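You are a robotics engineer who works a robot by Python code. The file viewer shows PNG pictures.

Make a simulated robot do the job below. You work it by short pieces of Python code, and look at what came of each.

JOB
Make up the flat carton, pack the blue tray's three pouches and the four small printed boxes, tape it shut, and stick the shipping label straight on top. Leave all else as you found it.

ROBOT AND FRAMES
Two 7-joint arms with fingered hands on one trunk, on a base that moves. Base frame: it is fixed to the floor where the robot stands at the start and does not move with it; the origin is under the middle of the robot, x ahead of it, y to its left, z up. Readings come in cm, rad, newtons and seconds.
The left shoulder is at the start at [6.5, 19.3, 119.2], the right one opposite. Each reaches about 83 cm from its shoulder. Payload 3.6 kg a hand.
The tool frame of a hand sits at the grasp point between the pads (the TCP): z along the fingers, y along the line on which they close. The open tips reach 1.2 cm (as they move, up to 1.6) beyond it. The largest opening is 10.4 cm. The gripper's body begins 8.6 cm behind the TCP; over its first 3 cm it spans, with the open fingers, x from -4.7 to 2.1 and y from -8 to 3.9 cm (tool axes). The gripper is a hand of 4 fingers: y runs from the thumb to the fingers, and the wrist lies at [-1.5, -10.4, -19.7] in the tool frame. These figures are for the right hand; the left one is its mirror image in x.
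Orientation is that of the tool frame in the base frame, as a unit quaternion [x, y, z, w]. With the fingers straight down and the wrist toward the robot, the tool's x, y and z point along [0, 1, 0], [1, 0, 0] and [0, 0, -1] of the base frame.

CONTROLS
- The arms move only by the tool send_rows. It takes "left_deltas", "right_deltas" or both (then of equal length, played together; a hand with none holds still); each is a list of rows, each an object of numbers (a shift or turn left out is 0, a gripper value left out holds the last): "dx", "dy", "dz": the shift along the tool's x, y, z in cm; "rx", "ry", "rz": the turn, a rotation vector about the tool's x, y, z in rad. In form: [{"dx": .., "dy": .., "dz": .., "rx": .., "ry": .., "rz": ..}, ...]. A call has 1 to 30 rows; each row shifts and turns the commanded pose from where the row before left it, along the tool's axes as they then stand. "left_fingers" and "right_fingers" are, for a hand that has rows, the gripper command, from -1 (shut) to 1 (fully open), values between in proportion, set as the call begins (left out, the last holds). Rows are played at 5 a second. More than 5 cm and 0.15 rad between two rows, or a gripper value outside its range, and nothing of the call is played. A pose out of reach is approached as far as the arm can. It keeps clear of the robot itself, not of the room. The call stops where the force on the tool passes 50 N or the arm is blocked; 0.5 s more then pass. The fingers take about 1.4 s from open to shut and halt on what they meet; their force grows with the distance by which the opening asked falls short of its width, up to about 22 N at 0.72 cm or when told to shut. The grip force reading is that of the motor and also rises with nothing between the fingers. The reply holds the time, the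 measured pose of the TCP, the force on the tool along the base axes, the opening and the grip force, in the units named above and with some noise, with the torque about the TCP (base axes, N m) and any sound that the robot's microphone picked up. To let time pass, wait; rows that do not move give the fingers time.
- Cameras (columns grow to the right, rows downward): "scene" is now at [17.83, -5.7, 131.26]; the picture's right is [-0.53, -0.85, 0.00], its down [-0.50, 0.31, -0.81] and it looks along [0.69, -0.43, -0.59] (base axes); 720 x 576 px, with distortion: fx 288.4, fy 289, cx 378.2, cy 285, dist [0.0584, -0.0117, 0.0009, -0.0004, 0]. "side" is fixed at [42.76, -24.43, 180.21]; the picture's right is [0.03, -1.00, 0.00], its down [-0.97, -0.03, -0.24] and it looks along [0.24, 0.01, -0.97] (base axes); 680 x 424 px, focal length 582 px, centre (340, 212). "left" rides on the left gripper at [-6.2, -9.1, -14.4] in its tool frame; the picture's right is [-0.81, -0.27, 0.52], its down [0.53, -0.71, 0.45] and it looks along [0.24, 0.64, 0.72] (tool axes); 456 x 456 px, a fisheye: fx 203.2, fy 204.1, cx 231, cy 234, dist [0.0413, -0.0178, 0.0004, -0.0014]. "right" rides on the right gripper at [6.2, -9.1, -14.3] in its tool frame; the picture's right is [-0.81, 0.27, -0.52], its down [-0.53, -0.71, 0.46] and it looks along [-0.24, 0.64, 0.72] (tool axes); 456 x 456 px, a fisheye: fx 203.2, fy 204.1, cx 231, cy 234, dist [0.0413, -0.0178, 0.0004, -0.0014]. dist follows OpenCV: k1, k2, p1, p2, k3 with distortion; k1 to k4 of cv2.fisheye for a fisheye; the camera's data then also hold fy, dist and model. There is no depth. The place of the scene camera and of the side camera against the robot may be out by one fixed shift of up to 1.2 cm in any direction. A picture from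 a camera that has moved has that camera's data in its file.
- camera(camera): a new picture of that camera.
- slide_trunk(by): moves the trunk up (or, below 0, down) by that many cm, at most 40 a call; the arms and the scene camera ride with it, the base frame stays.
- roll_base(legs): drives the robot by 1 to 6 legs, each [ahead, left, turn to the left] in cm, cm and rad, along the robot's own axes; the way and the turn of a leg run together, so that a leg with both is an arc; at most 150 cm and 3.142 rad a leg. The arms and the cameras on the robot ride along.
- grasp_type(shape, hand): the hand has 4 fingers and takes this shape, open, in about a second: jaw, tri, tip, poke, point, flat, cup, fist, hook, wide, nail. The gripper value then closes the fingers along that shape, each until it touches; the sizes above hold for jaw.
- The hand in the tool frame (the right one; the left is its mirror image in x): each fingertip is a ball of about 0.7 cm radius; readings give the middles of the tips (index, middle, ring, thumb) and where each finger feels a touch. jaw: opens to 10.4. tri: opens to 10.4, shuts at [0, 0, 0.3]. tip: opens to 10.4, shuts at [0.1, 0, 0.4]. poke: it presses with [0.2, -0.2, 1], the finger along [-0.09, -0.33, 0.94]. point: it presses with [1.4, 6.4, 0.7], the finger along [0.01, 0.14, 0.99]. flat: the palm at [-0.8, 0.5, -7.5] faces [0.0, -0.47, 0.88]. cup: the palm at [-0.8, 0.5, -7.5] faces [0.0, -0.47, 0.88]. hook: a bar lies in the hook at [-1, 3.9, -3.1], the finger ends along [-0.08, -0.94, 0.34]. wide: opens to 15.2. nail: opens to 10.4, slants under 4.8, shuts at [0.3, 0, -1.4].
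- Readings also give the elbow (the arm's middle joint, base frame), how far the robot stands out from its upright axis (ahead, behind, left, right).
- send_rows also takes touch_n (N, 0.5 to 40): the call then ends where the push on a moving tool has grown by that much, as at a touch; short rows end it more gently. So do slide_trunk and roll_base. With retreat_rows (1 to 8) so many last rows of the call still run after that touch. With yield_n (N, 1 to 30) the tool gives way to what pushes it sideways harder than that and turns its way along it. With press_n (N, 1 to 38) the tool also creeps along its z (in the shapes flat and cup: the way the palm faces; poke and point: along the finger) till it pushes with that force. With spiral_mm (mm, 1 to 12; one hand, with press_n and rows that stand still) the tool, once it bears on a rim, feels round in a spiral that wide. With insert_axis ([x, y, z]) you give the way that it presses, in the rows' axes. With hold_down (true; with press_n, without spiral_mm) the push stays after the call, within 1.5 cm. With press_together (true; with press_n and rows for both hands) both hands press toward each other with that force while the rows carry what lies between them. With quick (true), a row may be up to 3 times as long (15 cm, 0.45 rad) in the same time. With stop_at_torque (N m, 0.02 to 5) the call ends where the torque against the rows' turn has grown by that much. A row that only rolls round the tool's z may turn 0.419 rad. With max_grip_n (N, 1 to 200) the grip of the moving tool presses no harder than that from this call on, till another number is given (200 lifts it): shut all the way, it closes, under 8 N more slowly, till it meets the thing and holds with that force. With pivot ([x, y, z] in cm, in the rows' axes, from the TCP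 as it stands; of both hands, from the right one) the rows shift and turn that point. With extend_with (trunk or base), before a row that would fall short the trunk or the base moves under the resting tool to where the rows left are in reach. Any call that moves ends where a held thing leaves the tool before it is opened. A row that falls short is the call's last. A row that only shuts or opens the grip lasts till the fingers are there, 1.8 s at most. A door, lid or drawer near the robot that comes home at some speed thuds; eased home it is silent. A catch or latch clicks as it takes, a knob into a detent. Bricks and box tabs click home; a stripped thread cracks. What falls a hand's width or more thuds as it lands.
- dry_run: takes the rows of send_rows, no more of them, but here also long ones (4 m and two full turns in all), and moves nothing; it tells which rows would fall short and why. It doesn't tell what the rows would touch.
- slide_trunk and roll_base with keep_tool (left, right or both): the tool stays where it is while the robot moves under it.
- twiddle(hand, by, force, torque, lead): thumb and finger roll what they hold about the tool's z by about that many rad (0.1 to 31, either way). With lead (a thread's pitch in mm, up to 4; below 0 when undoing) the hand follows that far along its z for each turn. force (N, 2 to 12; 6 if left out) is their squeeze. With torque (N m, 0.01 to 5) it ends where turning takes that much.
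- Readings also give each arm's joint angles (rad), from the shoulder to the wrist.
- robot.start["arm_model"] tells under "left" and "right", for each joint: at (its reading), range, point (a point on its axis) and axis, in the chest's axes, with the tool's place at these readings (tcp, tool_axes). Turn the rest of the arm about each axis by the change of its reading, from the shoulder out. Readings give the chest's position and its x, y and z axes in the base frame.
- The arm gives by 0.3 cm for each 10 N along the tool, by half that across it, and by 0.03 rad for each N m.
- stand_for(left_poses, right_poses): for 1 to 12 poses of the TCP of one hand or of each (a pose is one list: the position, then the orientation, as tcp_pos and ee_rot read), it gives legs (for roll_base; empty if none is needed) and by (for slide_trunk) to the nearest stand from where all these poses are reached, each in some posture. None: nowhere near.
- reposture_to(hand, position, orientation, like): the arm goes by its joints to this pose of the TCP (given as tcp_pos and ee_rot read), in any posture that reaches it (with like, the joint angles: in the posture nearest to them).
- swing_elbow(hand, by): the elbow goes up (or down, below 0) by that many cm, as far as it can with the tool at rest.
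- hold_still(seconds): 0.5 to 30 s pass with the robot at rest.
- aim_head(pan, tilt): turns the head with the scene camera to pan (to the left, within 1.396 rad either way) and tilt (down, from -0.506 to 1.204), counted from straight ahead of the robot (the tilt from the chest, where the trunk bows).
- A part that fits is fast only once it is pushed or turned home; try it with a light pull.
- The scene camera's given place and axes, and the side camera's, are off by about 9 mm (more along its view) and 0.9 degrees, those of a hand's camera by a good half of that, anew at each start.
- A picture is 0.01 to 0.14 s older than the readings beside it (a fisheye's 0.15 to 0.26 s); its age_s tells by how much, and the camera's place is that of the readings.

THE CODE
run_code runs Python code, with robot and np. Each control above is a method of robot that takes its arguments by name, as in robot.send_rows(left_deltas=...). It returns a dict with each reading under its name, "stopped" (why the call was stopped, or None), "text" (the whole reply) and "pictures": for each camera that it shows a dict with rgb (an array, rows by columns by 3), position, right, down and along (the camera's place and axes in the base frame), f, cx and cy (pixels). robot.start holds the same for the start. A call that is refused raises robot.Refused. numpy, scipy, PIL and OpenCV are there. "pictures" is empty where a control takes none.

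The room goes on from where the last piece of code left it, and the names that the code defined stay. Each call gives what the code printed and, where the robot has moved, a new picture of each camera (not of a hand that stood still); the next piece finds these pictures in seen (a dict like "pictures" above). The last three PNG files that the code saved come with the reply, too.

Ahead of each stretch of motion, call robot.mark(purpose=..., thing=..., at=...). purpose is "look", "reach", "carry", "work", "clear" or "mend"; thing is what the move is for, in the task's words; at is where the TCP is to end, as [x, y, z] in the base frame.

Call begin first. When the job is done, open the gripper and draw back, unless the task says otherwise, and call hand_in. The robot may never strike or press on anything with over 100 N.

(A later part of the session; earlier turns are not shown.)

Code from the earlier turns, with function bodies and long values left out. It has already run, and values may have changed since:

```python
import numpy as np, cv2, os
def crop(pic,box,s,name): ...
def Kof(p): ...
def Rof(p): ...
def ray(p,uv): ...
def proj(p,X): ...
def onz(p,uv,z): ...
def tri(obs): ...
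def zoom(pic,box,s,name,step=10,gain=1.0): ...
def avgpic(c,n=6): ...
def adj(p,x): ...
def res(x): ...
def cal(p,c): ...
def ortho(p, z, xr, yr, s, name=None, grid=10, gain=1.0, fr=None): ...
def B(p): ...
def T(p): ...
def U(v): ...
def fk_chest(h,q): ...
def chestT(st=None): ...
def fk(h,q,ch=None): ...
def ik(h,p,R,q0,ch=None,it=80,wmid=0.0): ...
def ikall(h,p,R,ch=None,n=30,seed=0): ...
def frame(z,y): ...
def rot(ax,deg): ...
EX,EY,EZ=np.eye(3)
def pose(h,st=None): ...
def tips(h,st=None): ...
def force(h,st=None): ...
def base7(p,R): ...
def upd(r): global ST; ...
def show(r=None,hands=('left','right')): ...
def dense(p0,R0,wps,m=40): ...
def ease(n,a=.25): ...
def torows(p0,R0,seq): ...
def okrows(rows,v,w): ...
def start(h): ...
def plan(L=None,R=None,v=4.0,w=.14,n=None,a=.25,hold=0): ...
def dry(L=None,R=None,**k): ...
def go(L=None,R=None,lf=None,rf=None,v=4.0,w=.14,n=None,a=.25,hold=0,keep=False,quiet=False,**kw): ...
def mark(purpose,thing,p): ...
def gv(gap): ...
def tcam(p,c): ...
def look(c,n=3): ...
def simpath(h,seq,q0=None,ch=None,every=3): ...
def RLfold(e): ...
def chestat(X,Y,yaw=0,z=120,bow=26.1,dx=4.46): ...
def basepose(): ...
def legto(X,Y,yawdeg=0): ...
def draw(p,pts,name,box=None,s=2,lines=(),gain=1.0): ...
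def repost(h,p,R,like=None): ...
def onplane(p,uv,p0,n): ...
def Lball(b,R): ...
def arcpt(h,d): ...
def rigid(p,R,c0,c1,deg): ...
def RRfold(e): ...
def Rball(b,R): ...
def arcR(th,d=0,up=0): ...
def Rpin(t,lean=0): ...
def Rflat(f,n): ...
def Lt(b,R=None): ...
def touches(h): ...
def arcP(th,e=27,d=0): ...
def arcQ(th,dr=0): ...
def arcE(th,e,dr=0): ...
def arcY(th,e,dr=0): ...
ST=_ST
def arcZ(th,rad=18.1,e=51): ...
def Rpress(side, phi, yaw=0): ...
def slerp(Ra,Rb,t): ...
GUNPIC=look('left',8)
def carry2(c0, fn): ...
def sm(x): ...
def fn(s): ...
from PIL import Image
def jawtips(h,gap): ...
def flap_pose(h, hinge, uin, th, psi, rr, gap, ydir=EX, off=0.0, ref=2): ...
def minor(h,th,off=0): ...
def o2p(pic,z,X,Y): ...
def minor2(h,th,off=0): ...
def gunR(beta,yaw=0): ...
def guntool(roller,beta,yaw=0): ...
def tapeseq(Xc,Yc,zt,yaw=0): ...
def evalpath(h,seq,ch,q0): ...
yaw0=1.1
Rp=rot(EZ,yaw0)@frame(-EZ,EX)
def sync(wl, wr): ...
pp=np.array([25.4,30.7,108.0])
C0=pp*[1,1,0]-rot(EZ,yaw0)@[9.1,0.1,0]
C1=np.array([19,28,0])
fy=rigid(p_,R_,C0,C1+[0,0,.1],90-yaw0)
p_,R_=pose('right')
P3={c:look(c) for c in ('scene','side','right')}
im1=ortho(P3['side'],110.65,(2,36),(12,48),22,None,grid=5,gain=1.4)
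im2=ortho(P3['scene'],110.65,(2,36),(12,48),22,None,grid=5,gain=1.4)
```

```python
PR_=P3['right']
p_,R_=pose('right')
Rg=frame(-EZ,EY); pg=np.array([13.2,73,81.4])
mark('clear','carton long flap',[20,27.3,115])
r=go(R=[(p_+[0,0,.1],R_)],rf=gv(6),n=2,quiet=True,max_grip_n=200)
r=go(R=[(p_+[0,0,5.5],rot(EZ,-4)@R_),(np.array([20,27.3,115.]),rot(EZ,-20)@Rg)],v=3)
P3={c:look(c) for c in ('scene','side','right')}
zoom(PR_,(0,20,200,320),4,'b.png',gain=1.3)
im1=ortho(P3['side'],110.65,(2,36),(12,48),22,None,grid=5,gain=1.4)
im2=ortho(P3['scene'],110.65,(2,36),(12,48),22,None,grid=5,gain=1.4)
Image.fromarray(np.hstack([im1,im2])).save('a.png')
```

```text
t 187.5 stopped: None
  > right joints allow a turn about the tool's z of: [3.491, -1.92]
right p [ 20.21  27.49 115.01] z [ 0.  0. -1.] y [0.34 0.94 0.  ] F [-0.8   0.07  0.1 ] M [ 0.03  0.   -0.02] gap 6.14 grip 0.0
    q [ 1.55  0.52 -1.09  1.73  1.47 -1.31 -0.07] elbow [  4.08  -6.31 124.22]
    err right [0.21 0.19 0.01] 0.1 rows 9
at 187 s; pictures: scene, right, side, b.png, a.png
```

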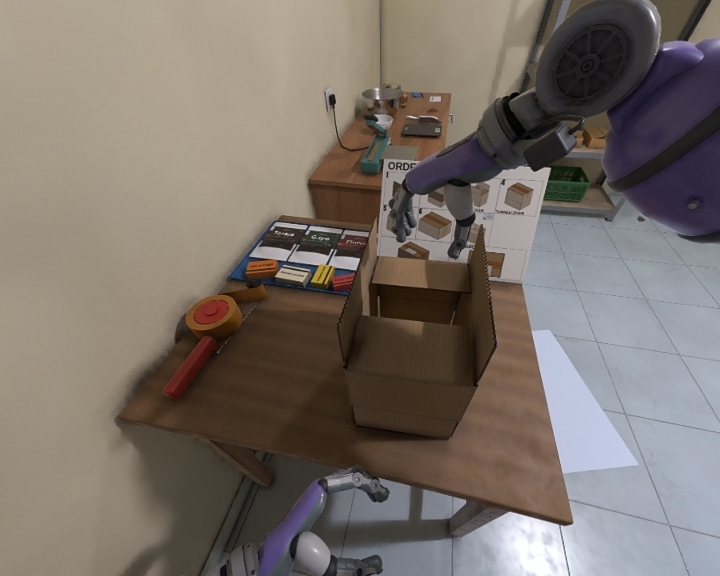

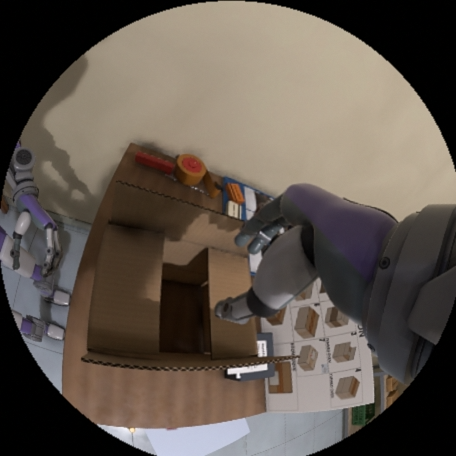

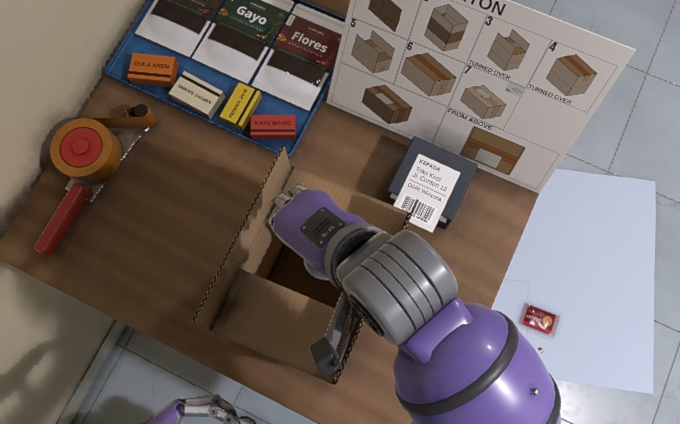

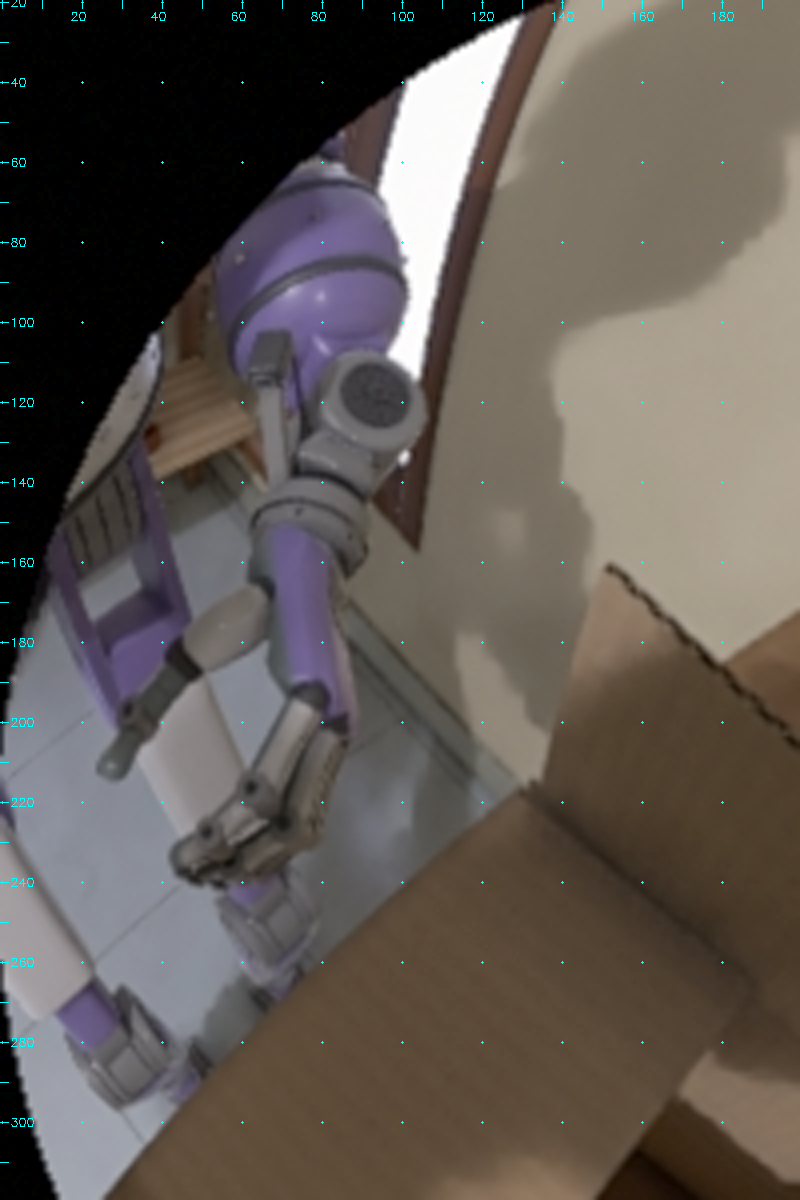

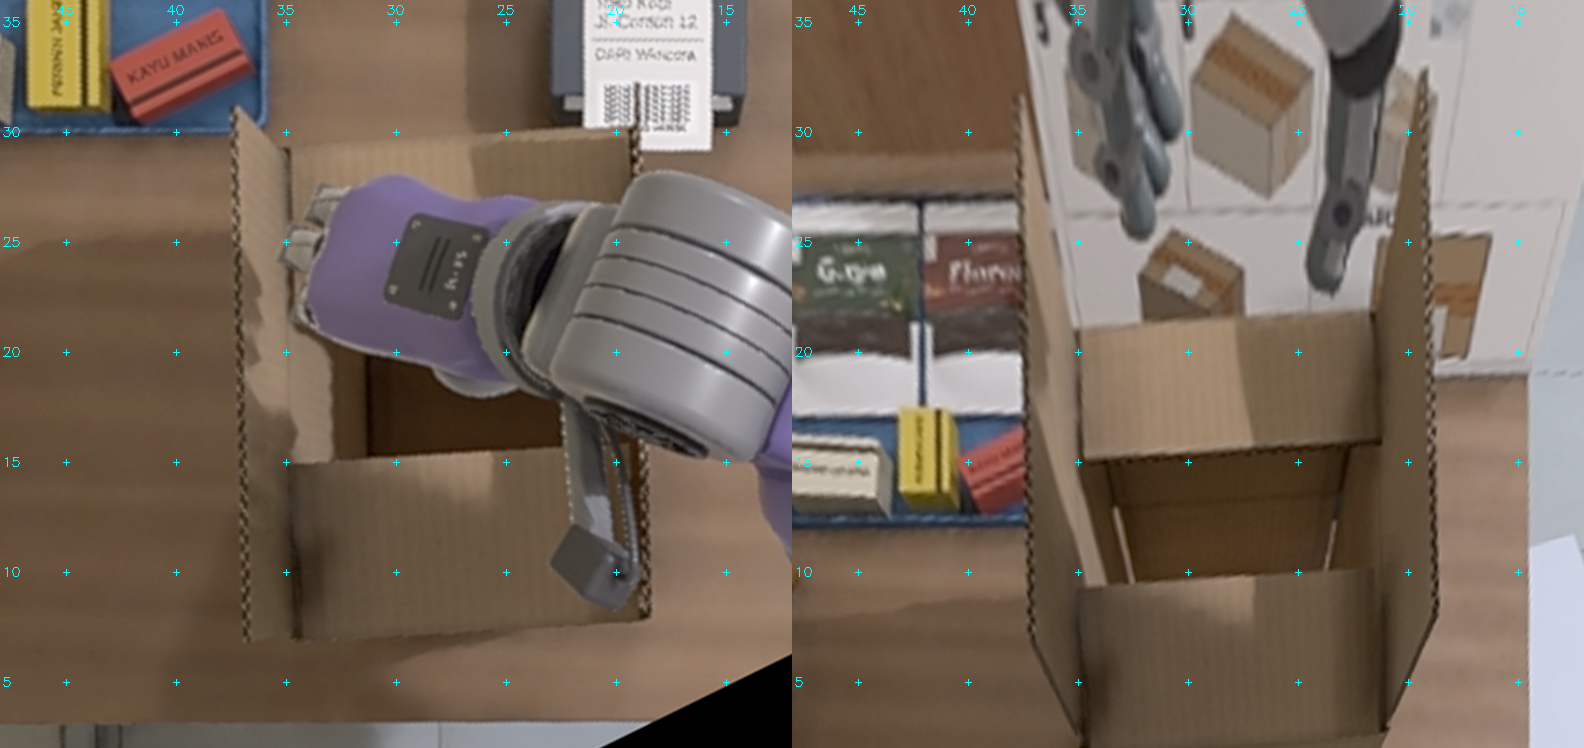

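```python
print(onplane(PR_,(104,157),[0,83,0],EY),onplane(PR_,(130,30),[0,83,0],EY),onplane(PR_,(62,128),[0,82,0],EY),onplane(PR_,(48,140),[0,80,0],EY))
print([onz(PR_,uv,0) for uv in [(125,222),(100,197),(85,180),(50,138)]])
print([k for k in ST if 'out' in k or 'stand' in k], [ST[k] for k in ST if 'stand' in k])
print(legto(-32,50,20))
```

```text
[-58.15  83.    35.84] [-61.52  83.   105.33] [-115.9    82.     21.56] [-147.06   80.     -9.07]
[array([-30.81,  82.37,   0.  ]), array([-57.25,  81.17,   0.  ]), array([-76.57,  80.87,   0.  ]), array([-137.3 ,   78.86,   -0.  ])]
['stands out', "left joints allow a turn about the tool's z of", "right joints allow a turn about the tool's z of", 'left hand out of reach, approached as far as the arm can'] [[52.1, 26.0, 31.4, 39.8]]
[-1.48, 24.77, 0.3422]
at 187 s; pictures: none, as the robot has not moved
```

```python
mark('reach','tape gun',pg)
r=upd(robot.roll_base(legs=[legto(-32,50,20)])); show(r); print(basepose()[0],np.degrees(basepose()[1]))
P3={c:look(c) for c in ('scene','side','right')}
im1=ortho(P3['side'],84.4,(0,38),(62,84),26,None,grid=5,gain=1.3)
im2=ortho(P3['scene'],84.4,(0,38),(62,84),26,None,grid=5,gain=1.3)
im3=ortho(GUNPIC,84.4,(0,38),(62,84),26,None,grid=5,gain=1.3)
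Image.fromarray(np.hstack([im1,im2,im3])).save('a.png')
```

```text
t 190.3 stopped: None
left p [-15.7   58.52  90.07] z [ 0.42 -0.87 -0.24] y [0.9  0.43 0.02] F [ 0.49 -0.1   0.2 ] M [ 0.   -0.01  0.02] gap 5.03 grip 0.1
    q [-0.65  0.21 -0.08  2.05  1.89 -0.64 -0.6 ] elbow [-58.67  66.97 107.3 ]
right p [ 11.21  66.67 115.02] z [-0.  0. -1.] y [0. 1. 0.] F [ 0.04 -0.09 -0.1 ] M [0. 0. 0.] gap 6.14 grip 0.1
    q [ 1.55  0.52 -1.09  1.73  1.47 -1.31 -0.07] elbow [  7.87  29.74 124.22]
[-31.7   50.04] 20.159041859440332
at 190 s; pictures: scene, right, left, side, a.png
```

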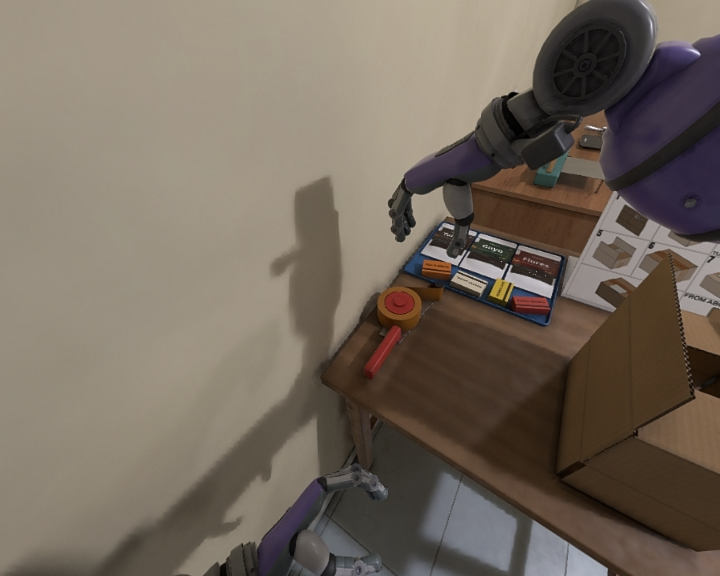

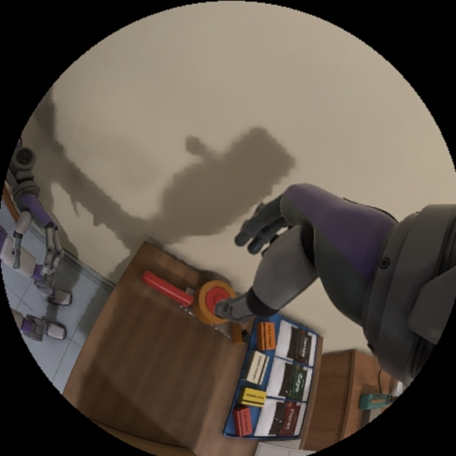

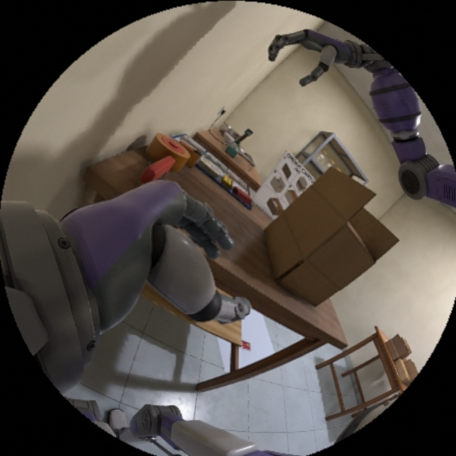

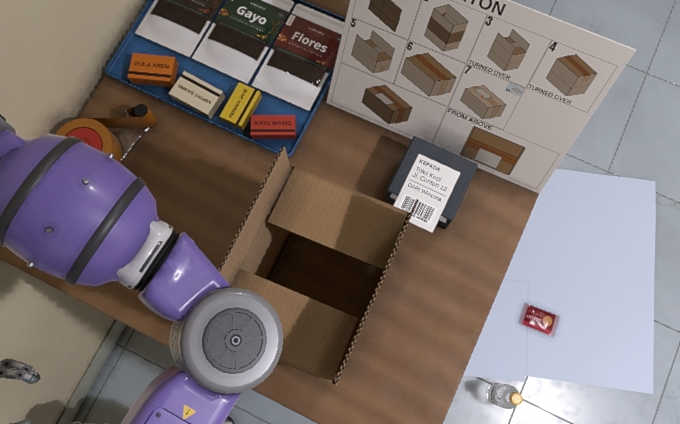

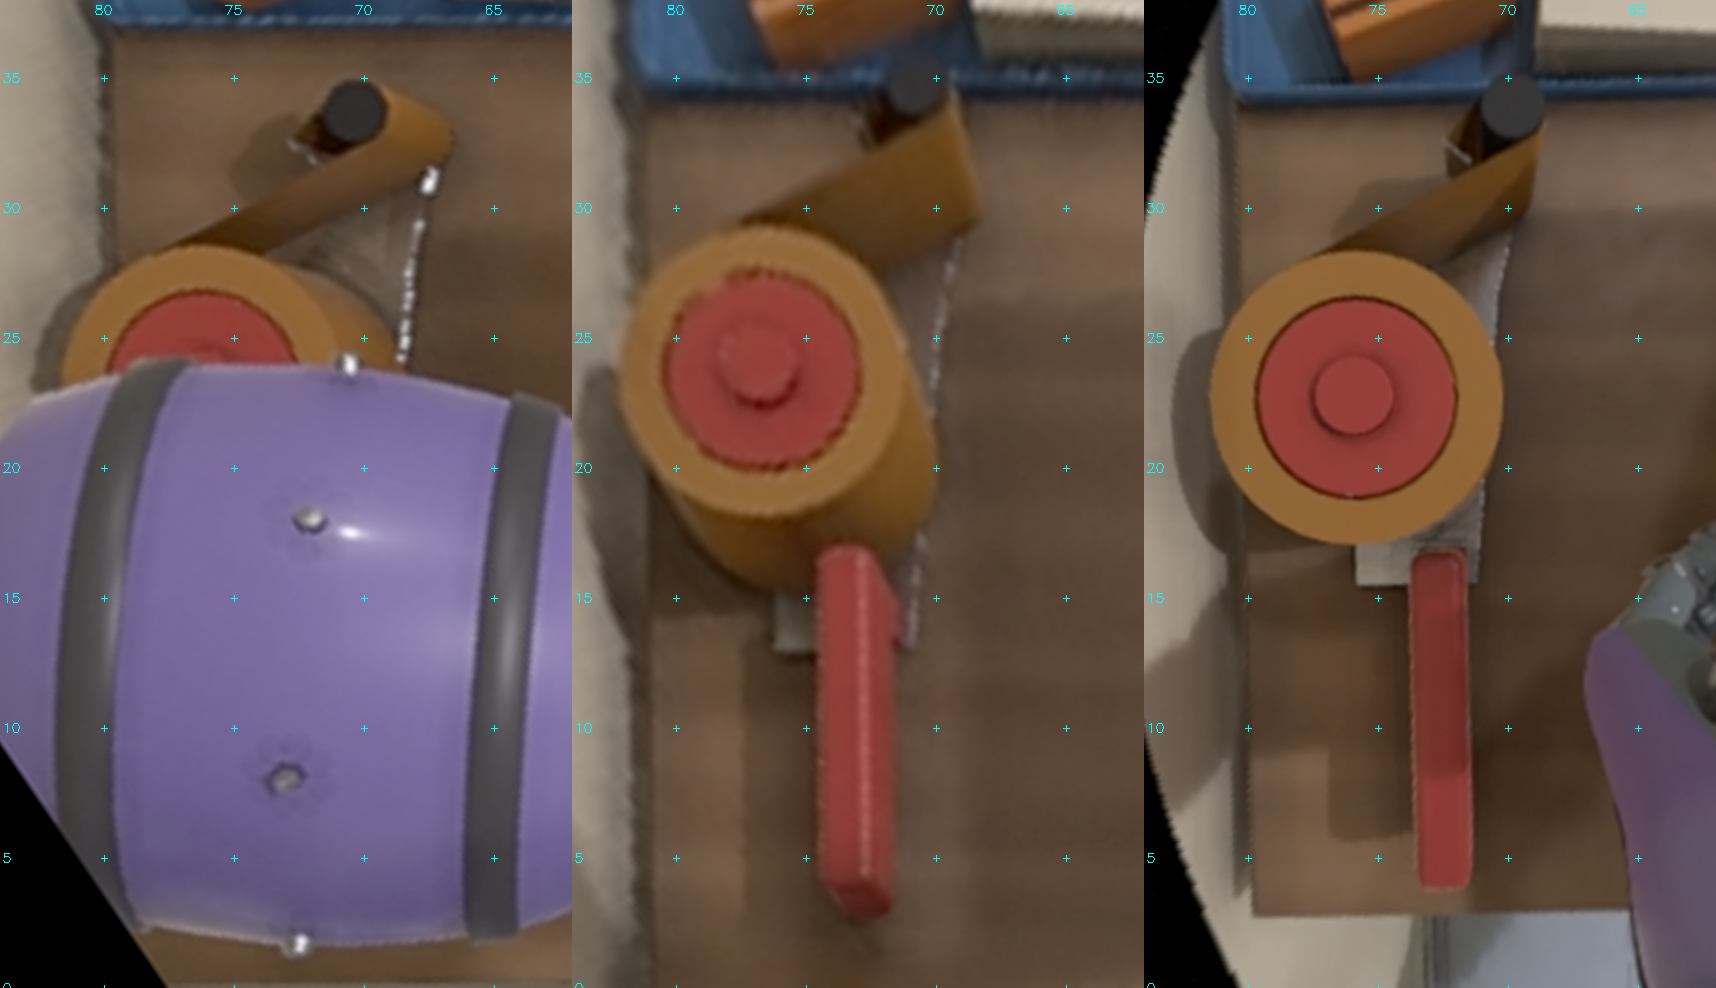

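```python
pg=np.array([13.2,72.9,81.5]); Rg=rot(EZ,1)@frame(-EZ,EY)
w=[(pg+[-.5,-1.5,20],Rg),(pg+[0,0,9],Rg)]
simpath('right',w+[(pg,Rg)],every=1)
print(dry(R=w+[(pg,Rg)]))
```

```text
0 err 0.0 0.00 q [ 1.36  0.38 -1.2   1.5   1.31 -1.1  -0.25] elb [  6.  34. 118.] wr [ 14.  61. 121.]
1 err 0.0 0.00 q [ 1.2   0.27 -1.23  1.24  1.24 -0.93 -0.44] elb [  3.  36. 113.] wr [ 15.  62. 110.]
2 err 0.0 0.00 q [ 1.07  0.15 -1.2   0.95  1.27 -0.8  -0.69] elb [  0.  39. 110.] wr [ 15.  62. 101.]
11 rows: every row is in reach
True
at 190 s; pictures: scene, side
```

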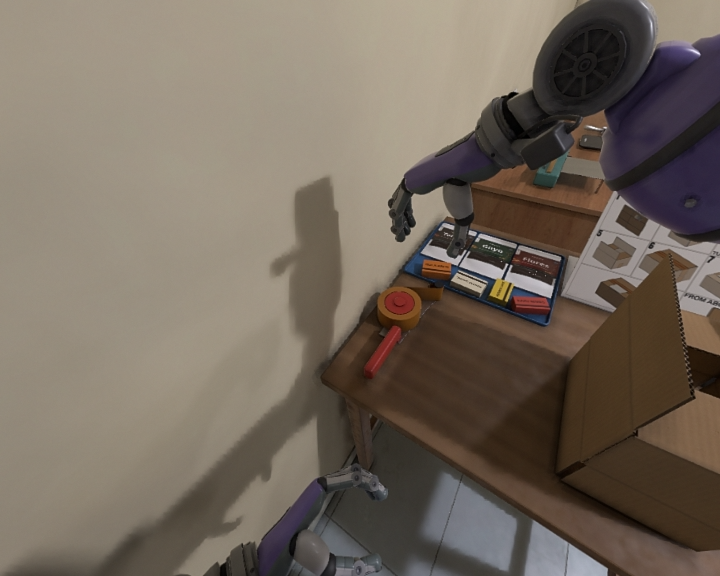

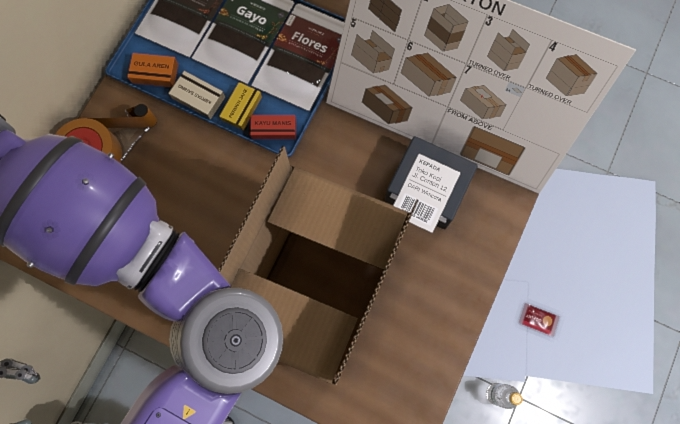

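```python
def swivel(h,p,R,q0,target,ch=None,axis=2,it=200):
    q,ep,er,pts=ik(h,p,R,q0,ch)
    for k in range(it):
        pp_,RR,pts,ax=fk(h,q,ch); J=np.r_[np.cross(ax,pp_-pts).T/30,ax.T]; nv=np.linalg.svd(J)[2][-1]
        d=(fk(h,q+nv*.01,ch)[2][3,axis]-pts[3,axis])/.01; e=target-pts[3,axis]
        if abs(e)<.2 or abs(d)<.5: break
        q,ep,er,pts=ik(h,p,R,q+nv*np.clip(e/d,-.05,.05),ch,it=10)
    return q,pts
def segdist(a,b,c,d):
    t=np.linspace(0,1,25)[:,None]; A=a+(b-a)*t; C=c+(d-c)*t
    return np.min(np.linalg.norm(A[:,None]-C[None],axis=2))
edgeL=(np.array([6.8,36.9,110.65]),np.array([31.1,37.4,110.65])); edgeR=(np.array([7.9,18.65,110.65]),np.array([32.2,19.2,110.65]))
qn=np.array(ST['right_joint angles'])
qh,pts=swivel('right',pg+[0,0,9],Rg,qn,123.5); print(qh,pts[3])
for s in np.linspace(0,1,6):
    p,R,pts,ax=fk('right',qn+(qh-qn)*s); print(p,pts[3].round(),round(min(segdist(pts[1],pts[3],*edgeL),segdist(pts[3],pts[5],*edgeL)),1))
simpath('right',[(pg+[0,0,4],Rg),(pg,Rg)],qh,every=1)
```

```text
[ 1.63  0.25 -1.98  1.24  1.85 -0.48 -0.42] [  7.07  37.9  123.36]
[ 11.2   66.63 114.95] [  8.  30. 124.] 15.2
[  9.93  69.76 110.03] [  8.  31. 124.] 14.1
[  9.25  71.95 104.94] [  8.  33. 124.] 13.1
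[ 9.44 73.19 99.8 ] [  8.  35. 124.] 12.4
[10.71 73.48 94.87] [  7.  36. 123.] 11.9
[13.2 72.9 90.5] [  7.  38. 123.] 11.7
0 err 0.0 0.00 q [ 1.4   0.23 -1.76  1.1   1.67 -0.56 -0.51] elb [  5.  38. 117.] wr [ 15.  62. 105.]
1 err 0.0 0.00 q [ 1.24  0.18 -1.58  0.95  1.59 -0.62 -0.66] elb [  3.  39. 113.] wr [ 15.  62. 101.]
at 190 s; pictures: none, as the robot has not moved
```

```python
qh,pts=swivel('right',pg+[0,0,6],Rg,qn,124); print(qh,pts[3])
print([fk('right',qn+(qh-qn)*s)[0].round(1).tolist() for s in np.linspace(0,1,7)])
r=repost('right',pg+[0,0,6],Rg,qh)
P3={c:look(c) for c in ('scene','right')}
G2=P3['right']
zoom(G2,(60,130,340,410),4,'b.png',gain=1.3)
im1=ortho(G2,84.4,(0,38),(62,84),26,None,grid=5,gain=1.3)
im2=ortho(G2,83,(0,38),(62,84),26,None,grid=5,gain=1.3)
Image.fromarray(np.hstack([im1,im2])).save('a.png')
```

```text
[ 1.67  0.16 -2.2   1.16  2.21 -0.34 -0.65] [  6.62  40.38 123.99]
[[11.2, 66.6, 115.0], [8.7, 69.9, 110.1], [6.9, 72.2, 105.3], [6.2, 73.6, 100.4], [6.9, 74.2, 95.6], [9.2, 74.0, 91.1], [13.2, 72.9, 87.5]]
t 192.5 stopped: None
right p [13.32 72.85 87.55] z [-0.01 -0.   -1.  ] y [-0.01  1.   -0.  ] F [-0.65 -0.74  0.4 ] M [ 0.   -0.01  0.  ] gap 6.14 grip 0.0
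    q [ 1.64  0.19 -2.13  1.16  2.1  -0.38 -0.59] elbow [  6.83  39.86 123.19]
at 193 s; pictures: scene, right, side, b.png, a.png
```

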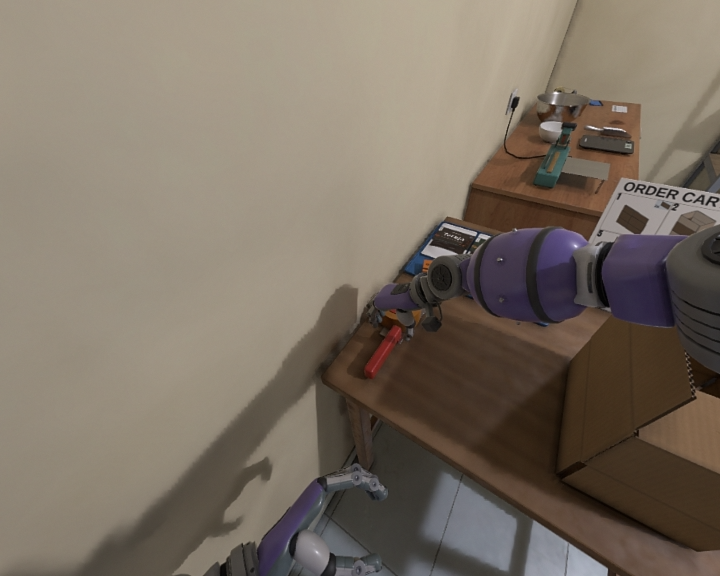

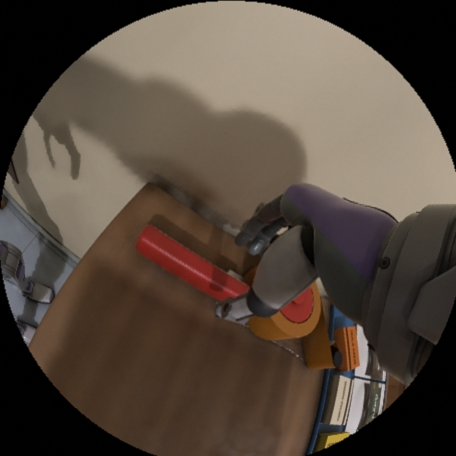

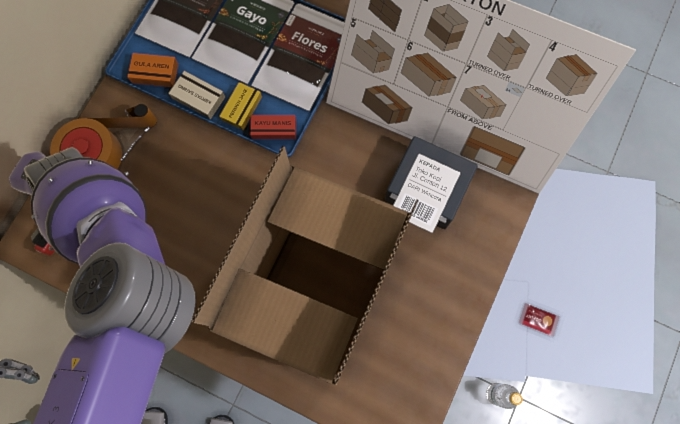

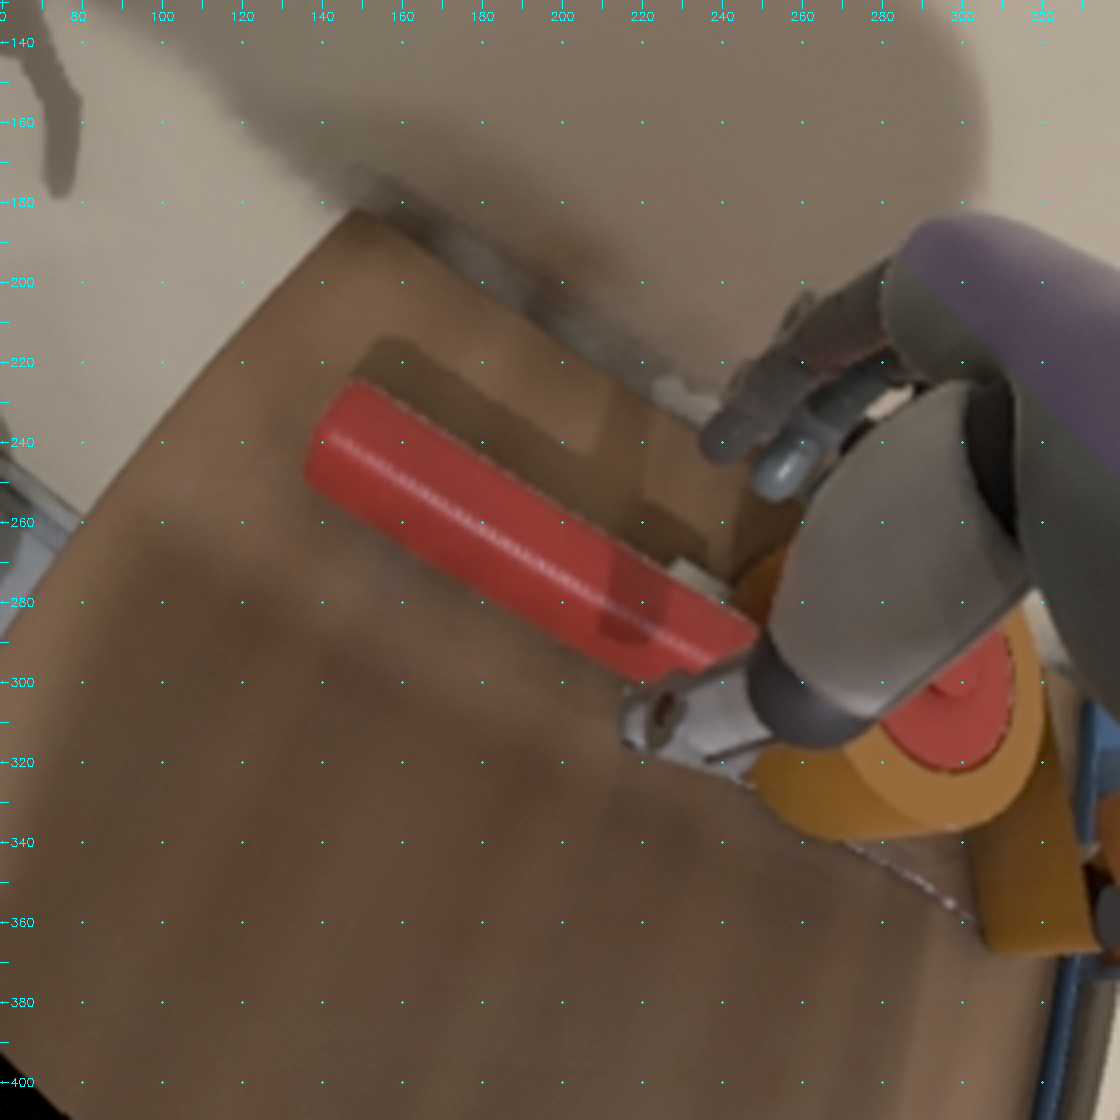

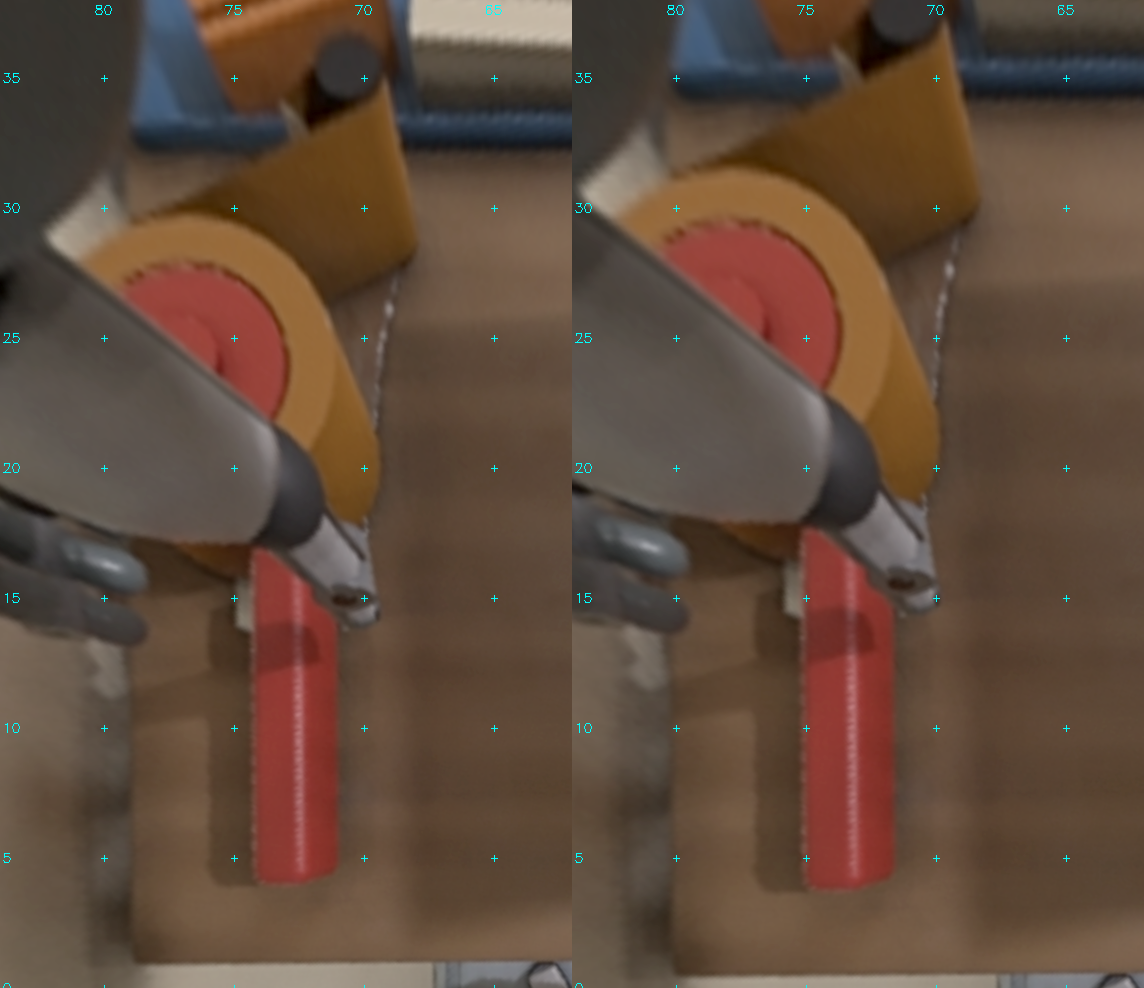

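```python
pg=np.array([13.2,73.0,81.65]); Rg=rot(EZ,0.5)@frame(-EZ,EY)
r=go(R=[(pg,Rg)],v=1.2,touch_n=5,keep=True)
if not r['stopped'] and T(ST['right_elbow'])[2]>116:
    r=go(R=[(pg,Rg)],rf=-1,n=1,hold=4,max_grip_n=200,keep=True)
print(np.array(ST['right_fingertips']))
G3=look('right'); zoom(G3,(60,130,340,410),4,'b.png',gain=1.3)
```

```text
t 195.3 stopped: None
  > right joints allow a turn about the tool's z of: [0.0, -0.349]
right p [13.15 73.24 81.57] z [-0.  0. -1.] y [-0.02  1.    0.  ] F [0.43 0.75 0.6 ] M [-0.01 -0.    0.01] gap 6.14 grip 0.1
    q [ 1.44  0.13 -2.02  0.95  2.08 -0.4  -0.76] elbow [  4.63  41.06 117.35]
    err right [-0.05  0.24 -0.08] 0.4 rows 6
t 197.9 stopped: None
  > left_mean force: [-0.13, -0.04, 0.1]
  > right_mean force: [0.22, 0.06, 0.24]
  > right_touch: [[0.7, 0.82, 0.59], [-1.07, 0.81, 0.25], [-2.71, 0.7, -0.01], [-0.05, -1.44, 0.31]]
  > right joints allow a turn about the tool's z of: [0.0, -0.349]
right p [13.13 73.23 81.59] z [ 0.  0. -1.] y [-0.02  1.    0.  ] F [-0.87 -0.51  0.2 ] M [-0.02  0.04  0.07] gap 1.05 grip 21.7
    q [ 1.44  0.13 -2.02  0.95  2.08 -0.4  -0.76] elbow [  4.63  41.06 117.35]
    err right [-0.07  0.23 -0.06] 0.6 rows 5
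[[ 0.6   1.15  0.47]
 [-1.08  1.18  0.39]
 [-2.61  1.2  -0.02]
 [ 0.06 -1.89  0.31]]
at 198 s; pictures: scene, right, side, b.png
```

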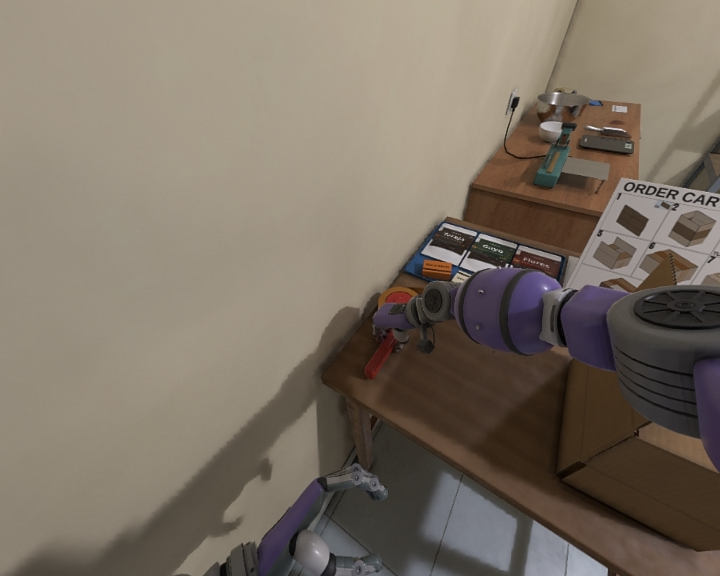

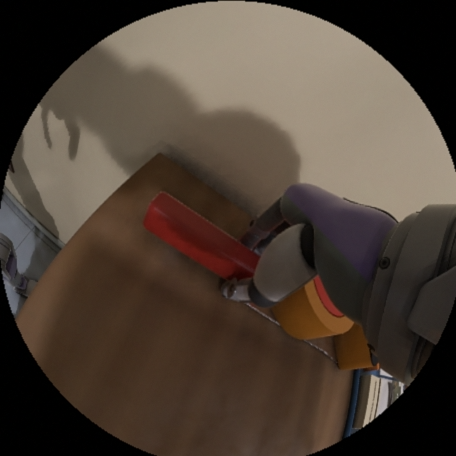

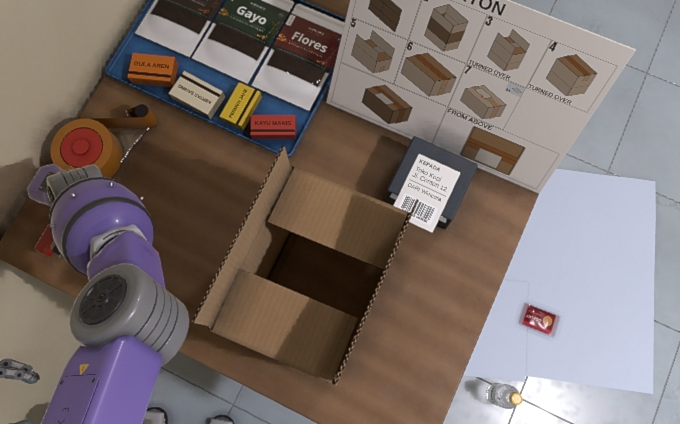

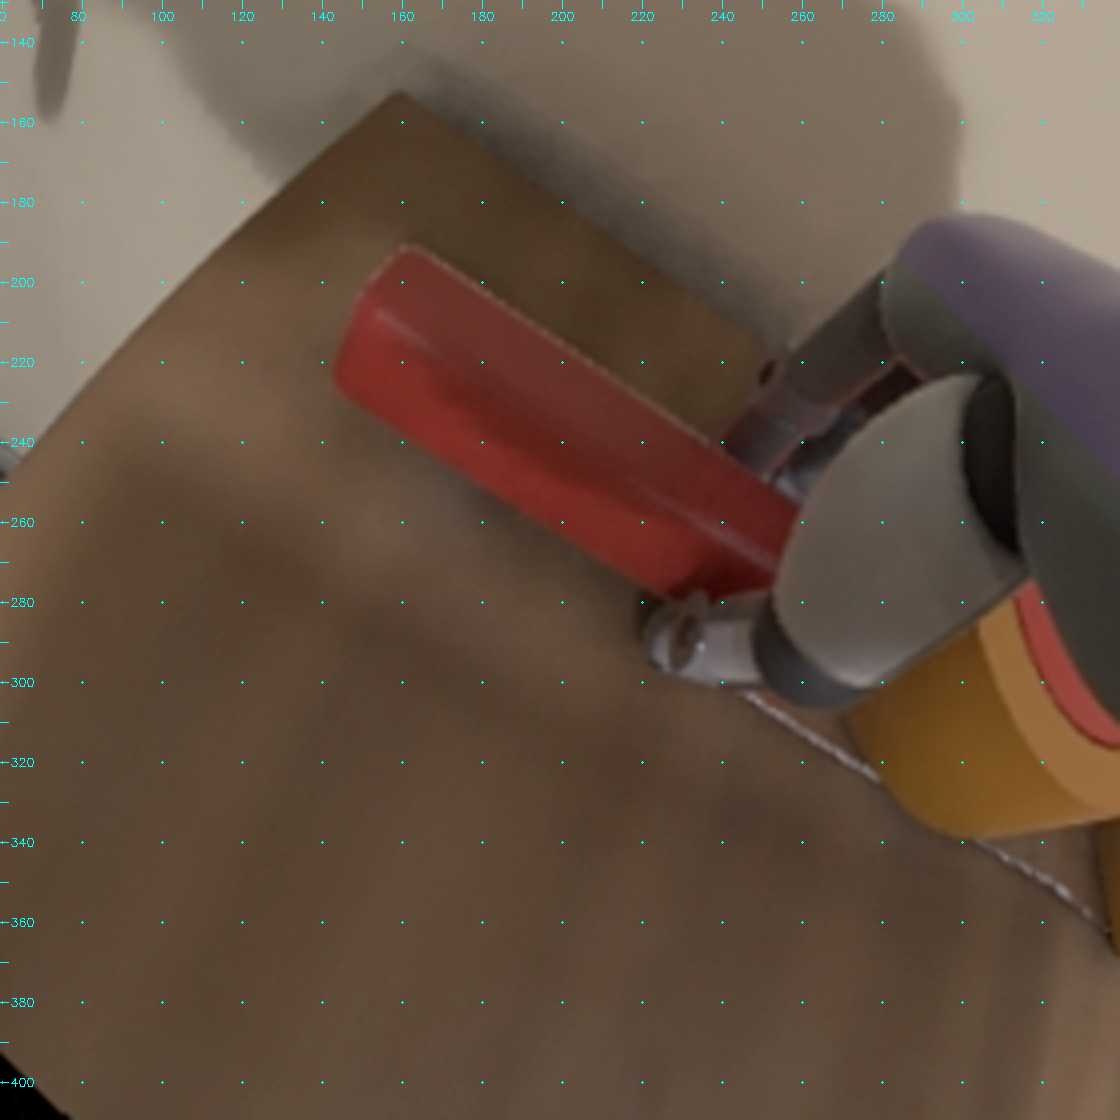

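```python
GUNHOME=(pose('right'))
mark('carry','tape gun',[0,9,81.6])
r=go(R=[(pg+[0,-.5,5],Rg)],v=1.2,hold=3,keep=True)
print(np.array(ST['right_fingertips']))
G4=look('right'); zoom(G4,(100,150,400,410),4,'b.png',gain=1.3)
P3={c:look(c) for c in ('scene','side','left')}
zoom(P3['left'],(80,90,260,230),6,'a.png',gain=1.3)
```

```text
t 199.9 stopped: None
  > left_mean force: [-0.13, -0.19, 0.32]
  > right_mean force: [0.27, 0.38, -3.09]
  > right_touch: [[0.13, 0.84, 0.38], [-1.11, 0.84, 0.34], [-2.7, 0.69, -0.08], [-0.11, -1.25, 0.39]]
  > right joints allow a turn about the tool's z of: [0.0, -0.698]
right p [13.13 72.68 86.57] z [ 0.  0. -1.] y [-0.02  1.    0.  ] F [-0.41  1.13 -2.7 ] M [-0.08  0.15  0.08] gap 1.05 grip 21.7
    q [ 1.6   0.2  -2.1   1.16  2.03 -0.38 -0.57] elbow [  6.67  39.24 122.39]
    err right [-0.07  0.18 -0.08] 0.6 rows 9
[[ 0.12  1.28  0.54]
 [-1.2   1.25  0.41]
 [-2.76  1.16  0.01]
 [-0.09 -1.79  0.26]]
at 200 s; pictures: scene, right, side, b.png, a.png
```

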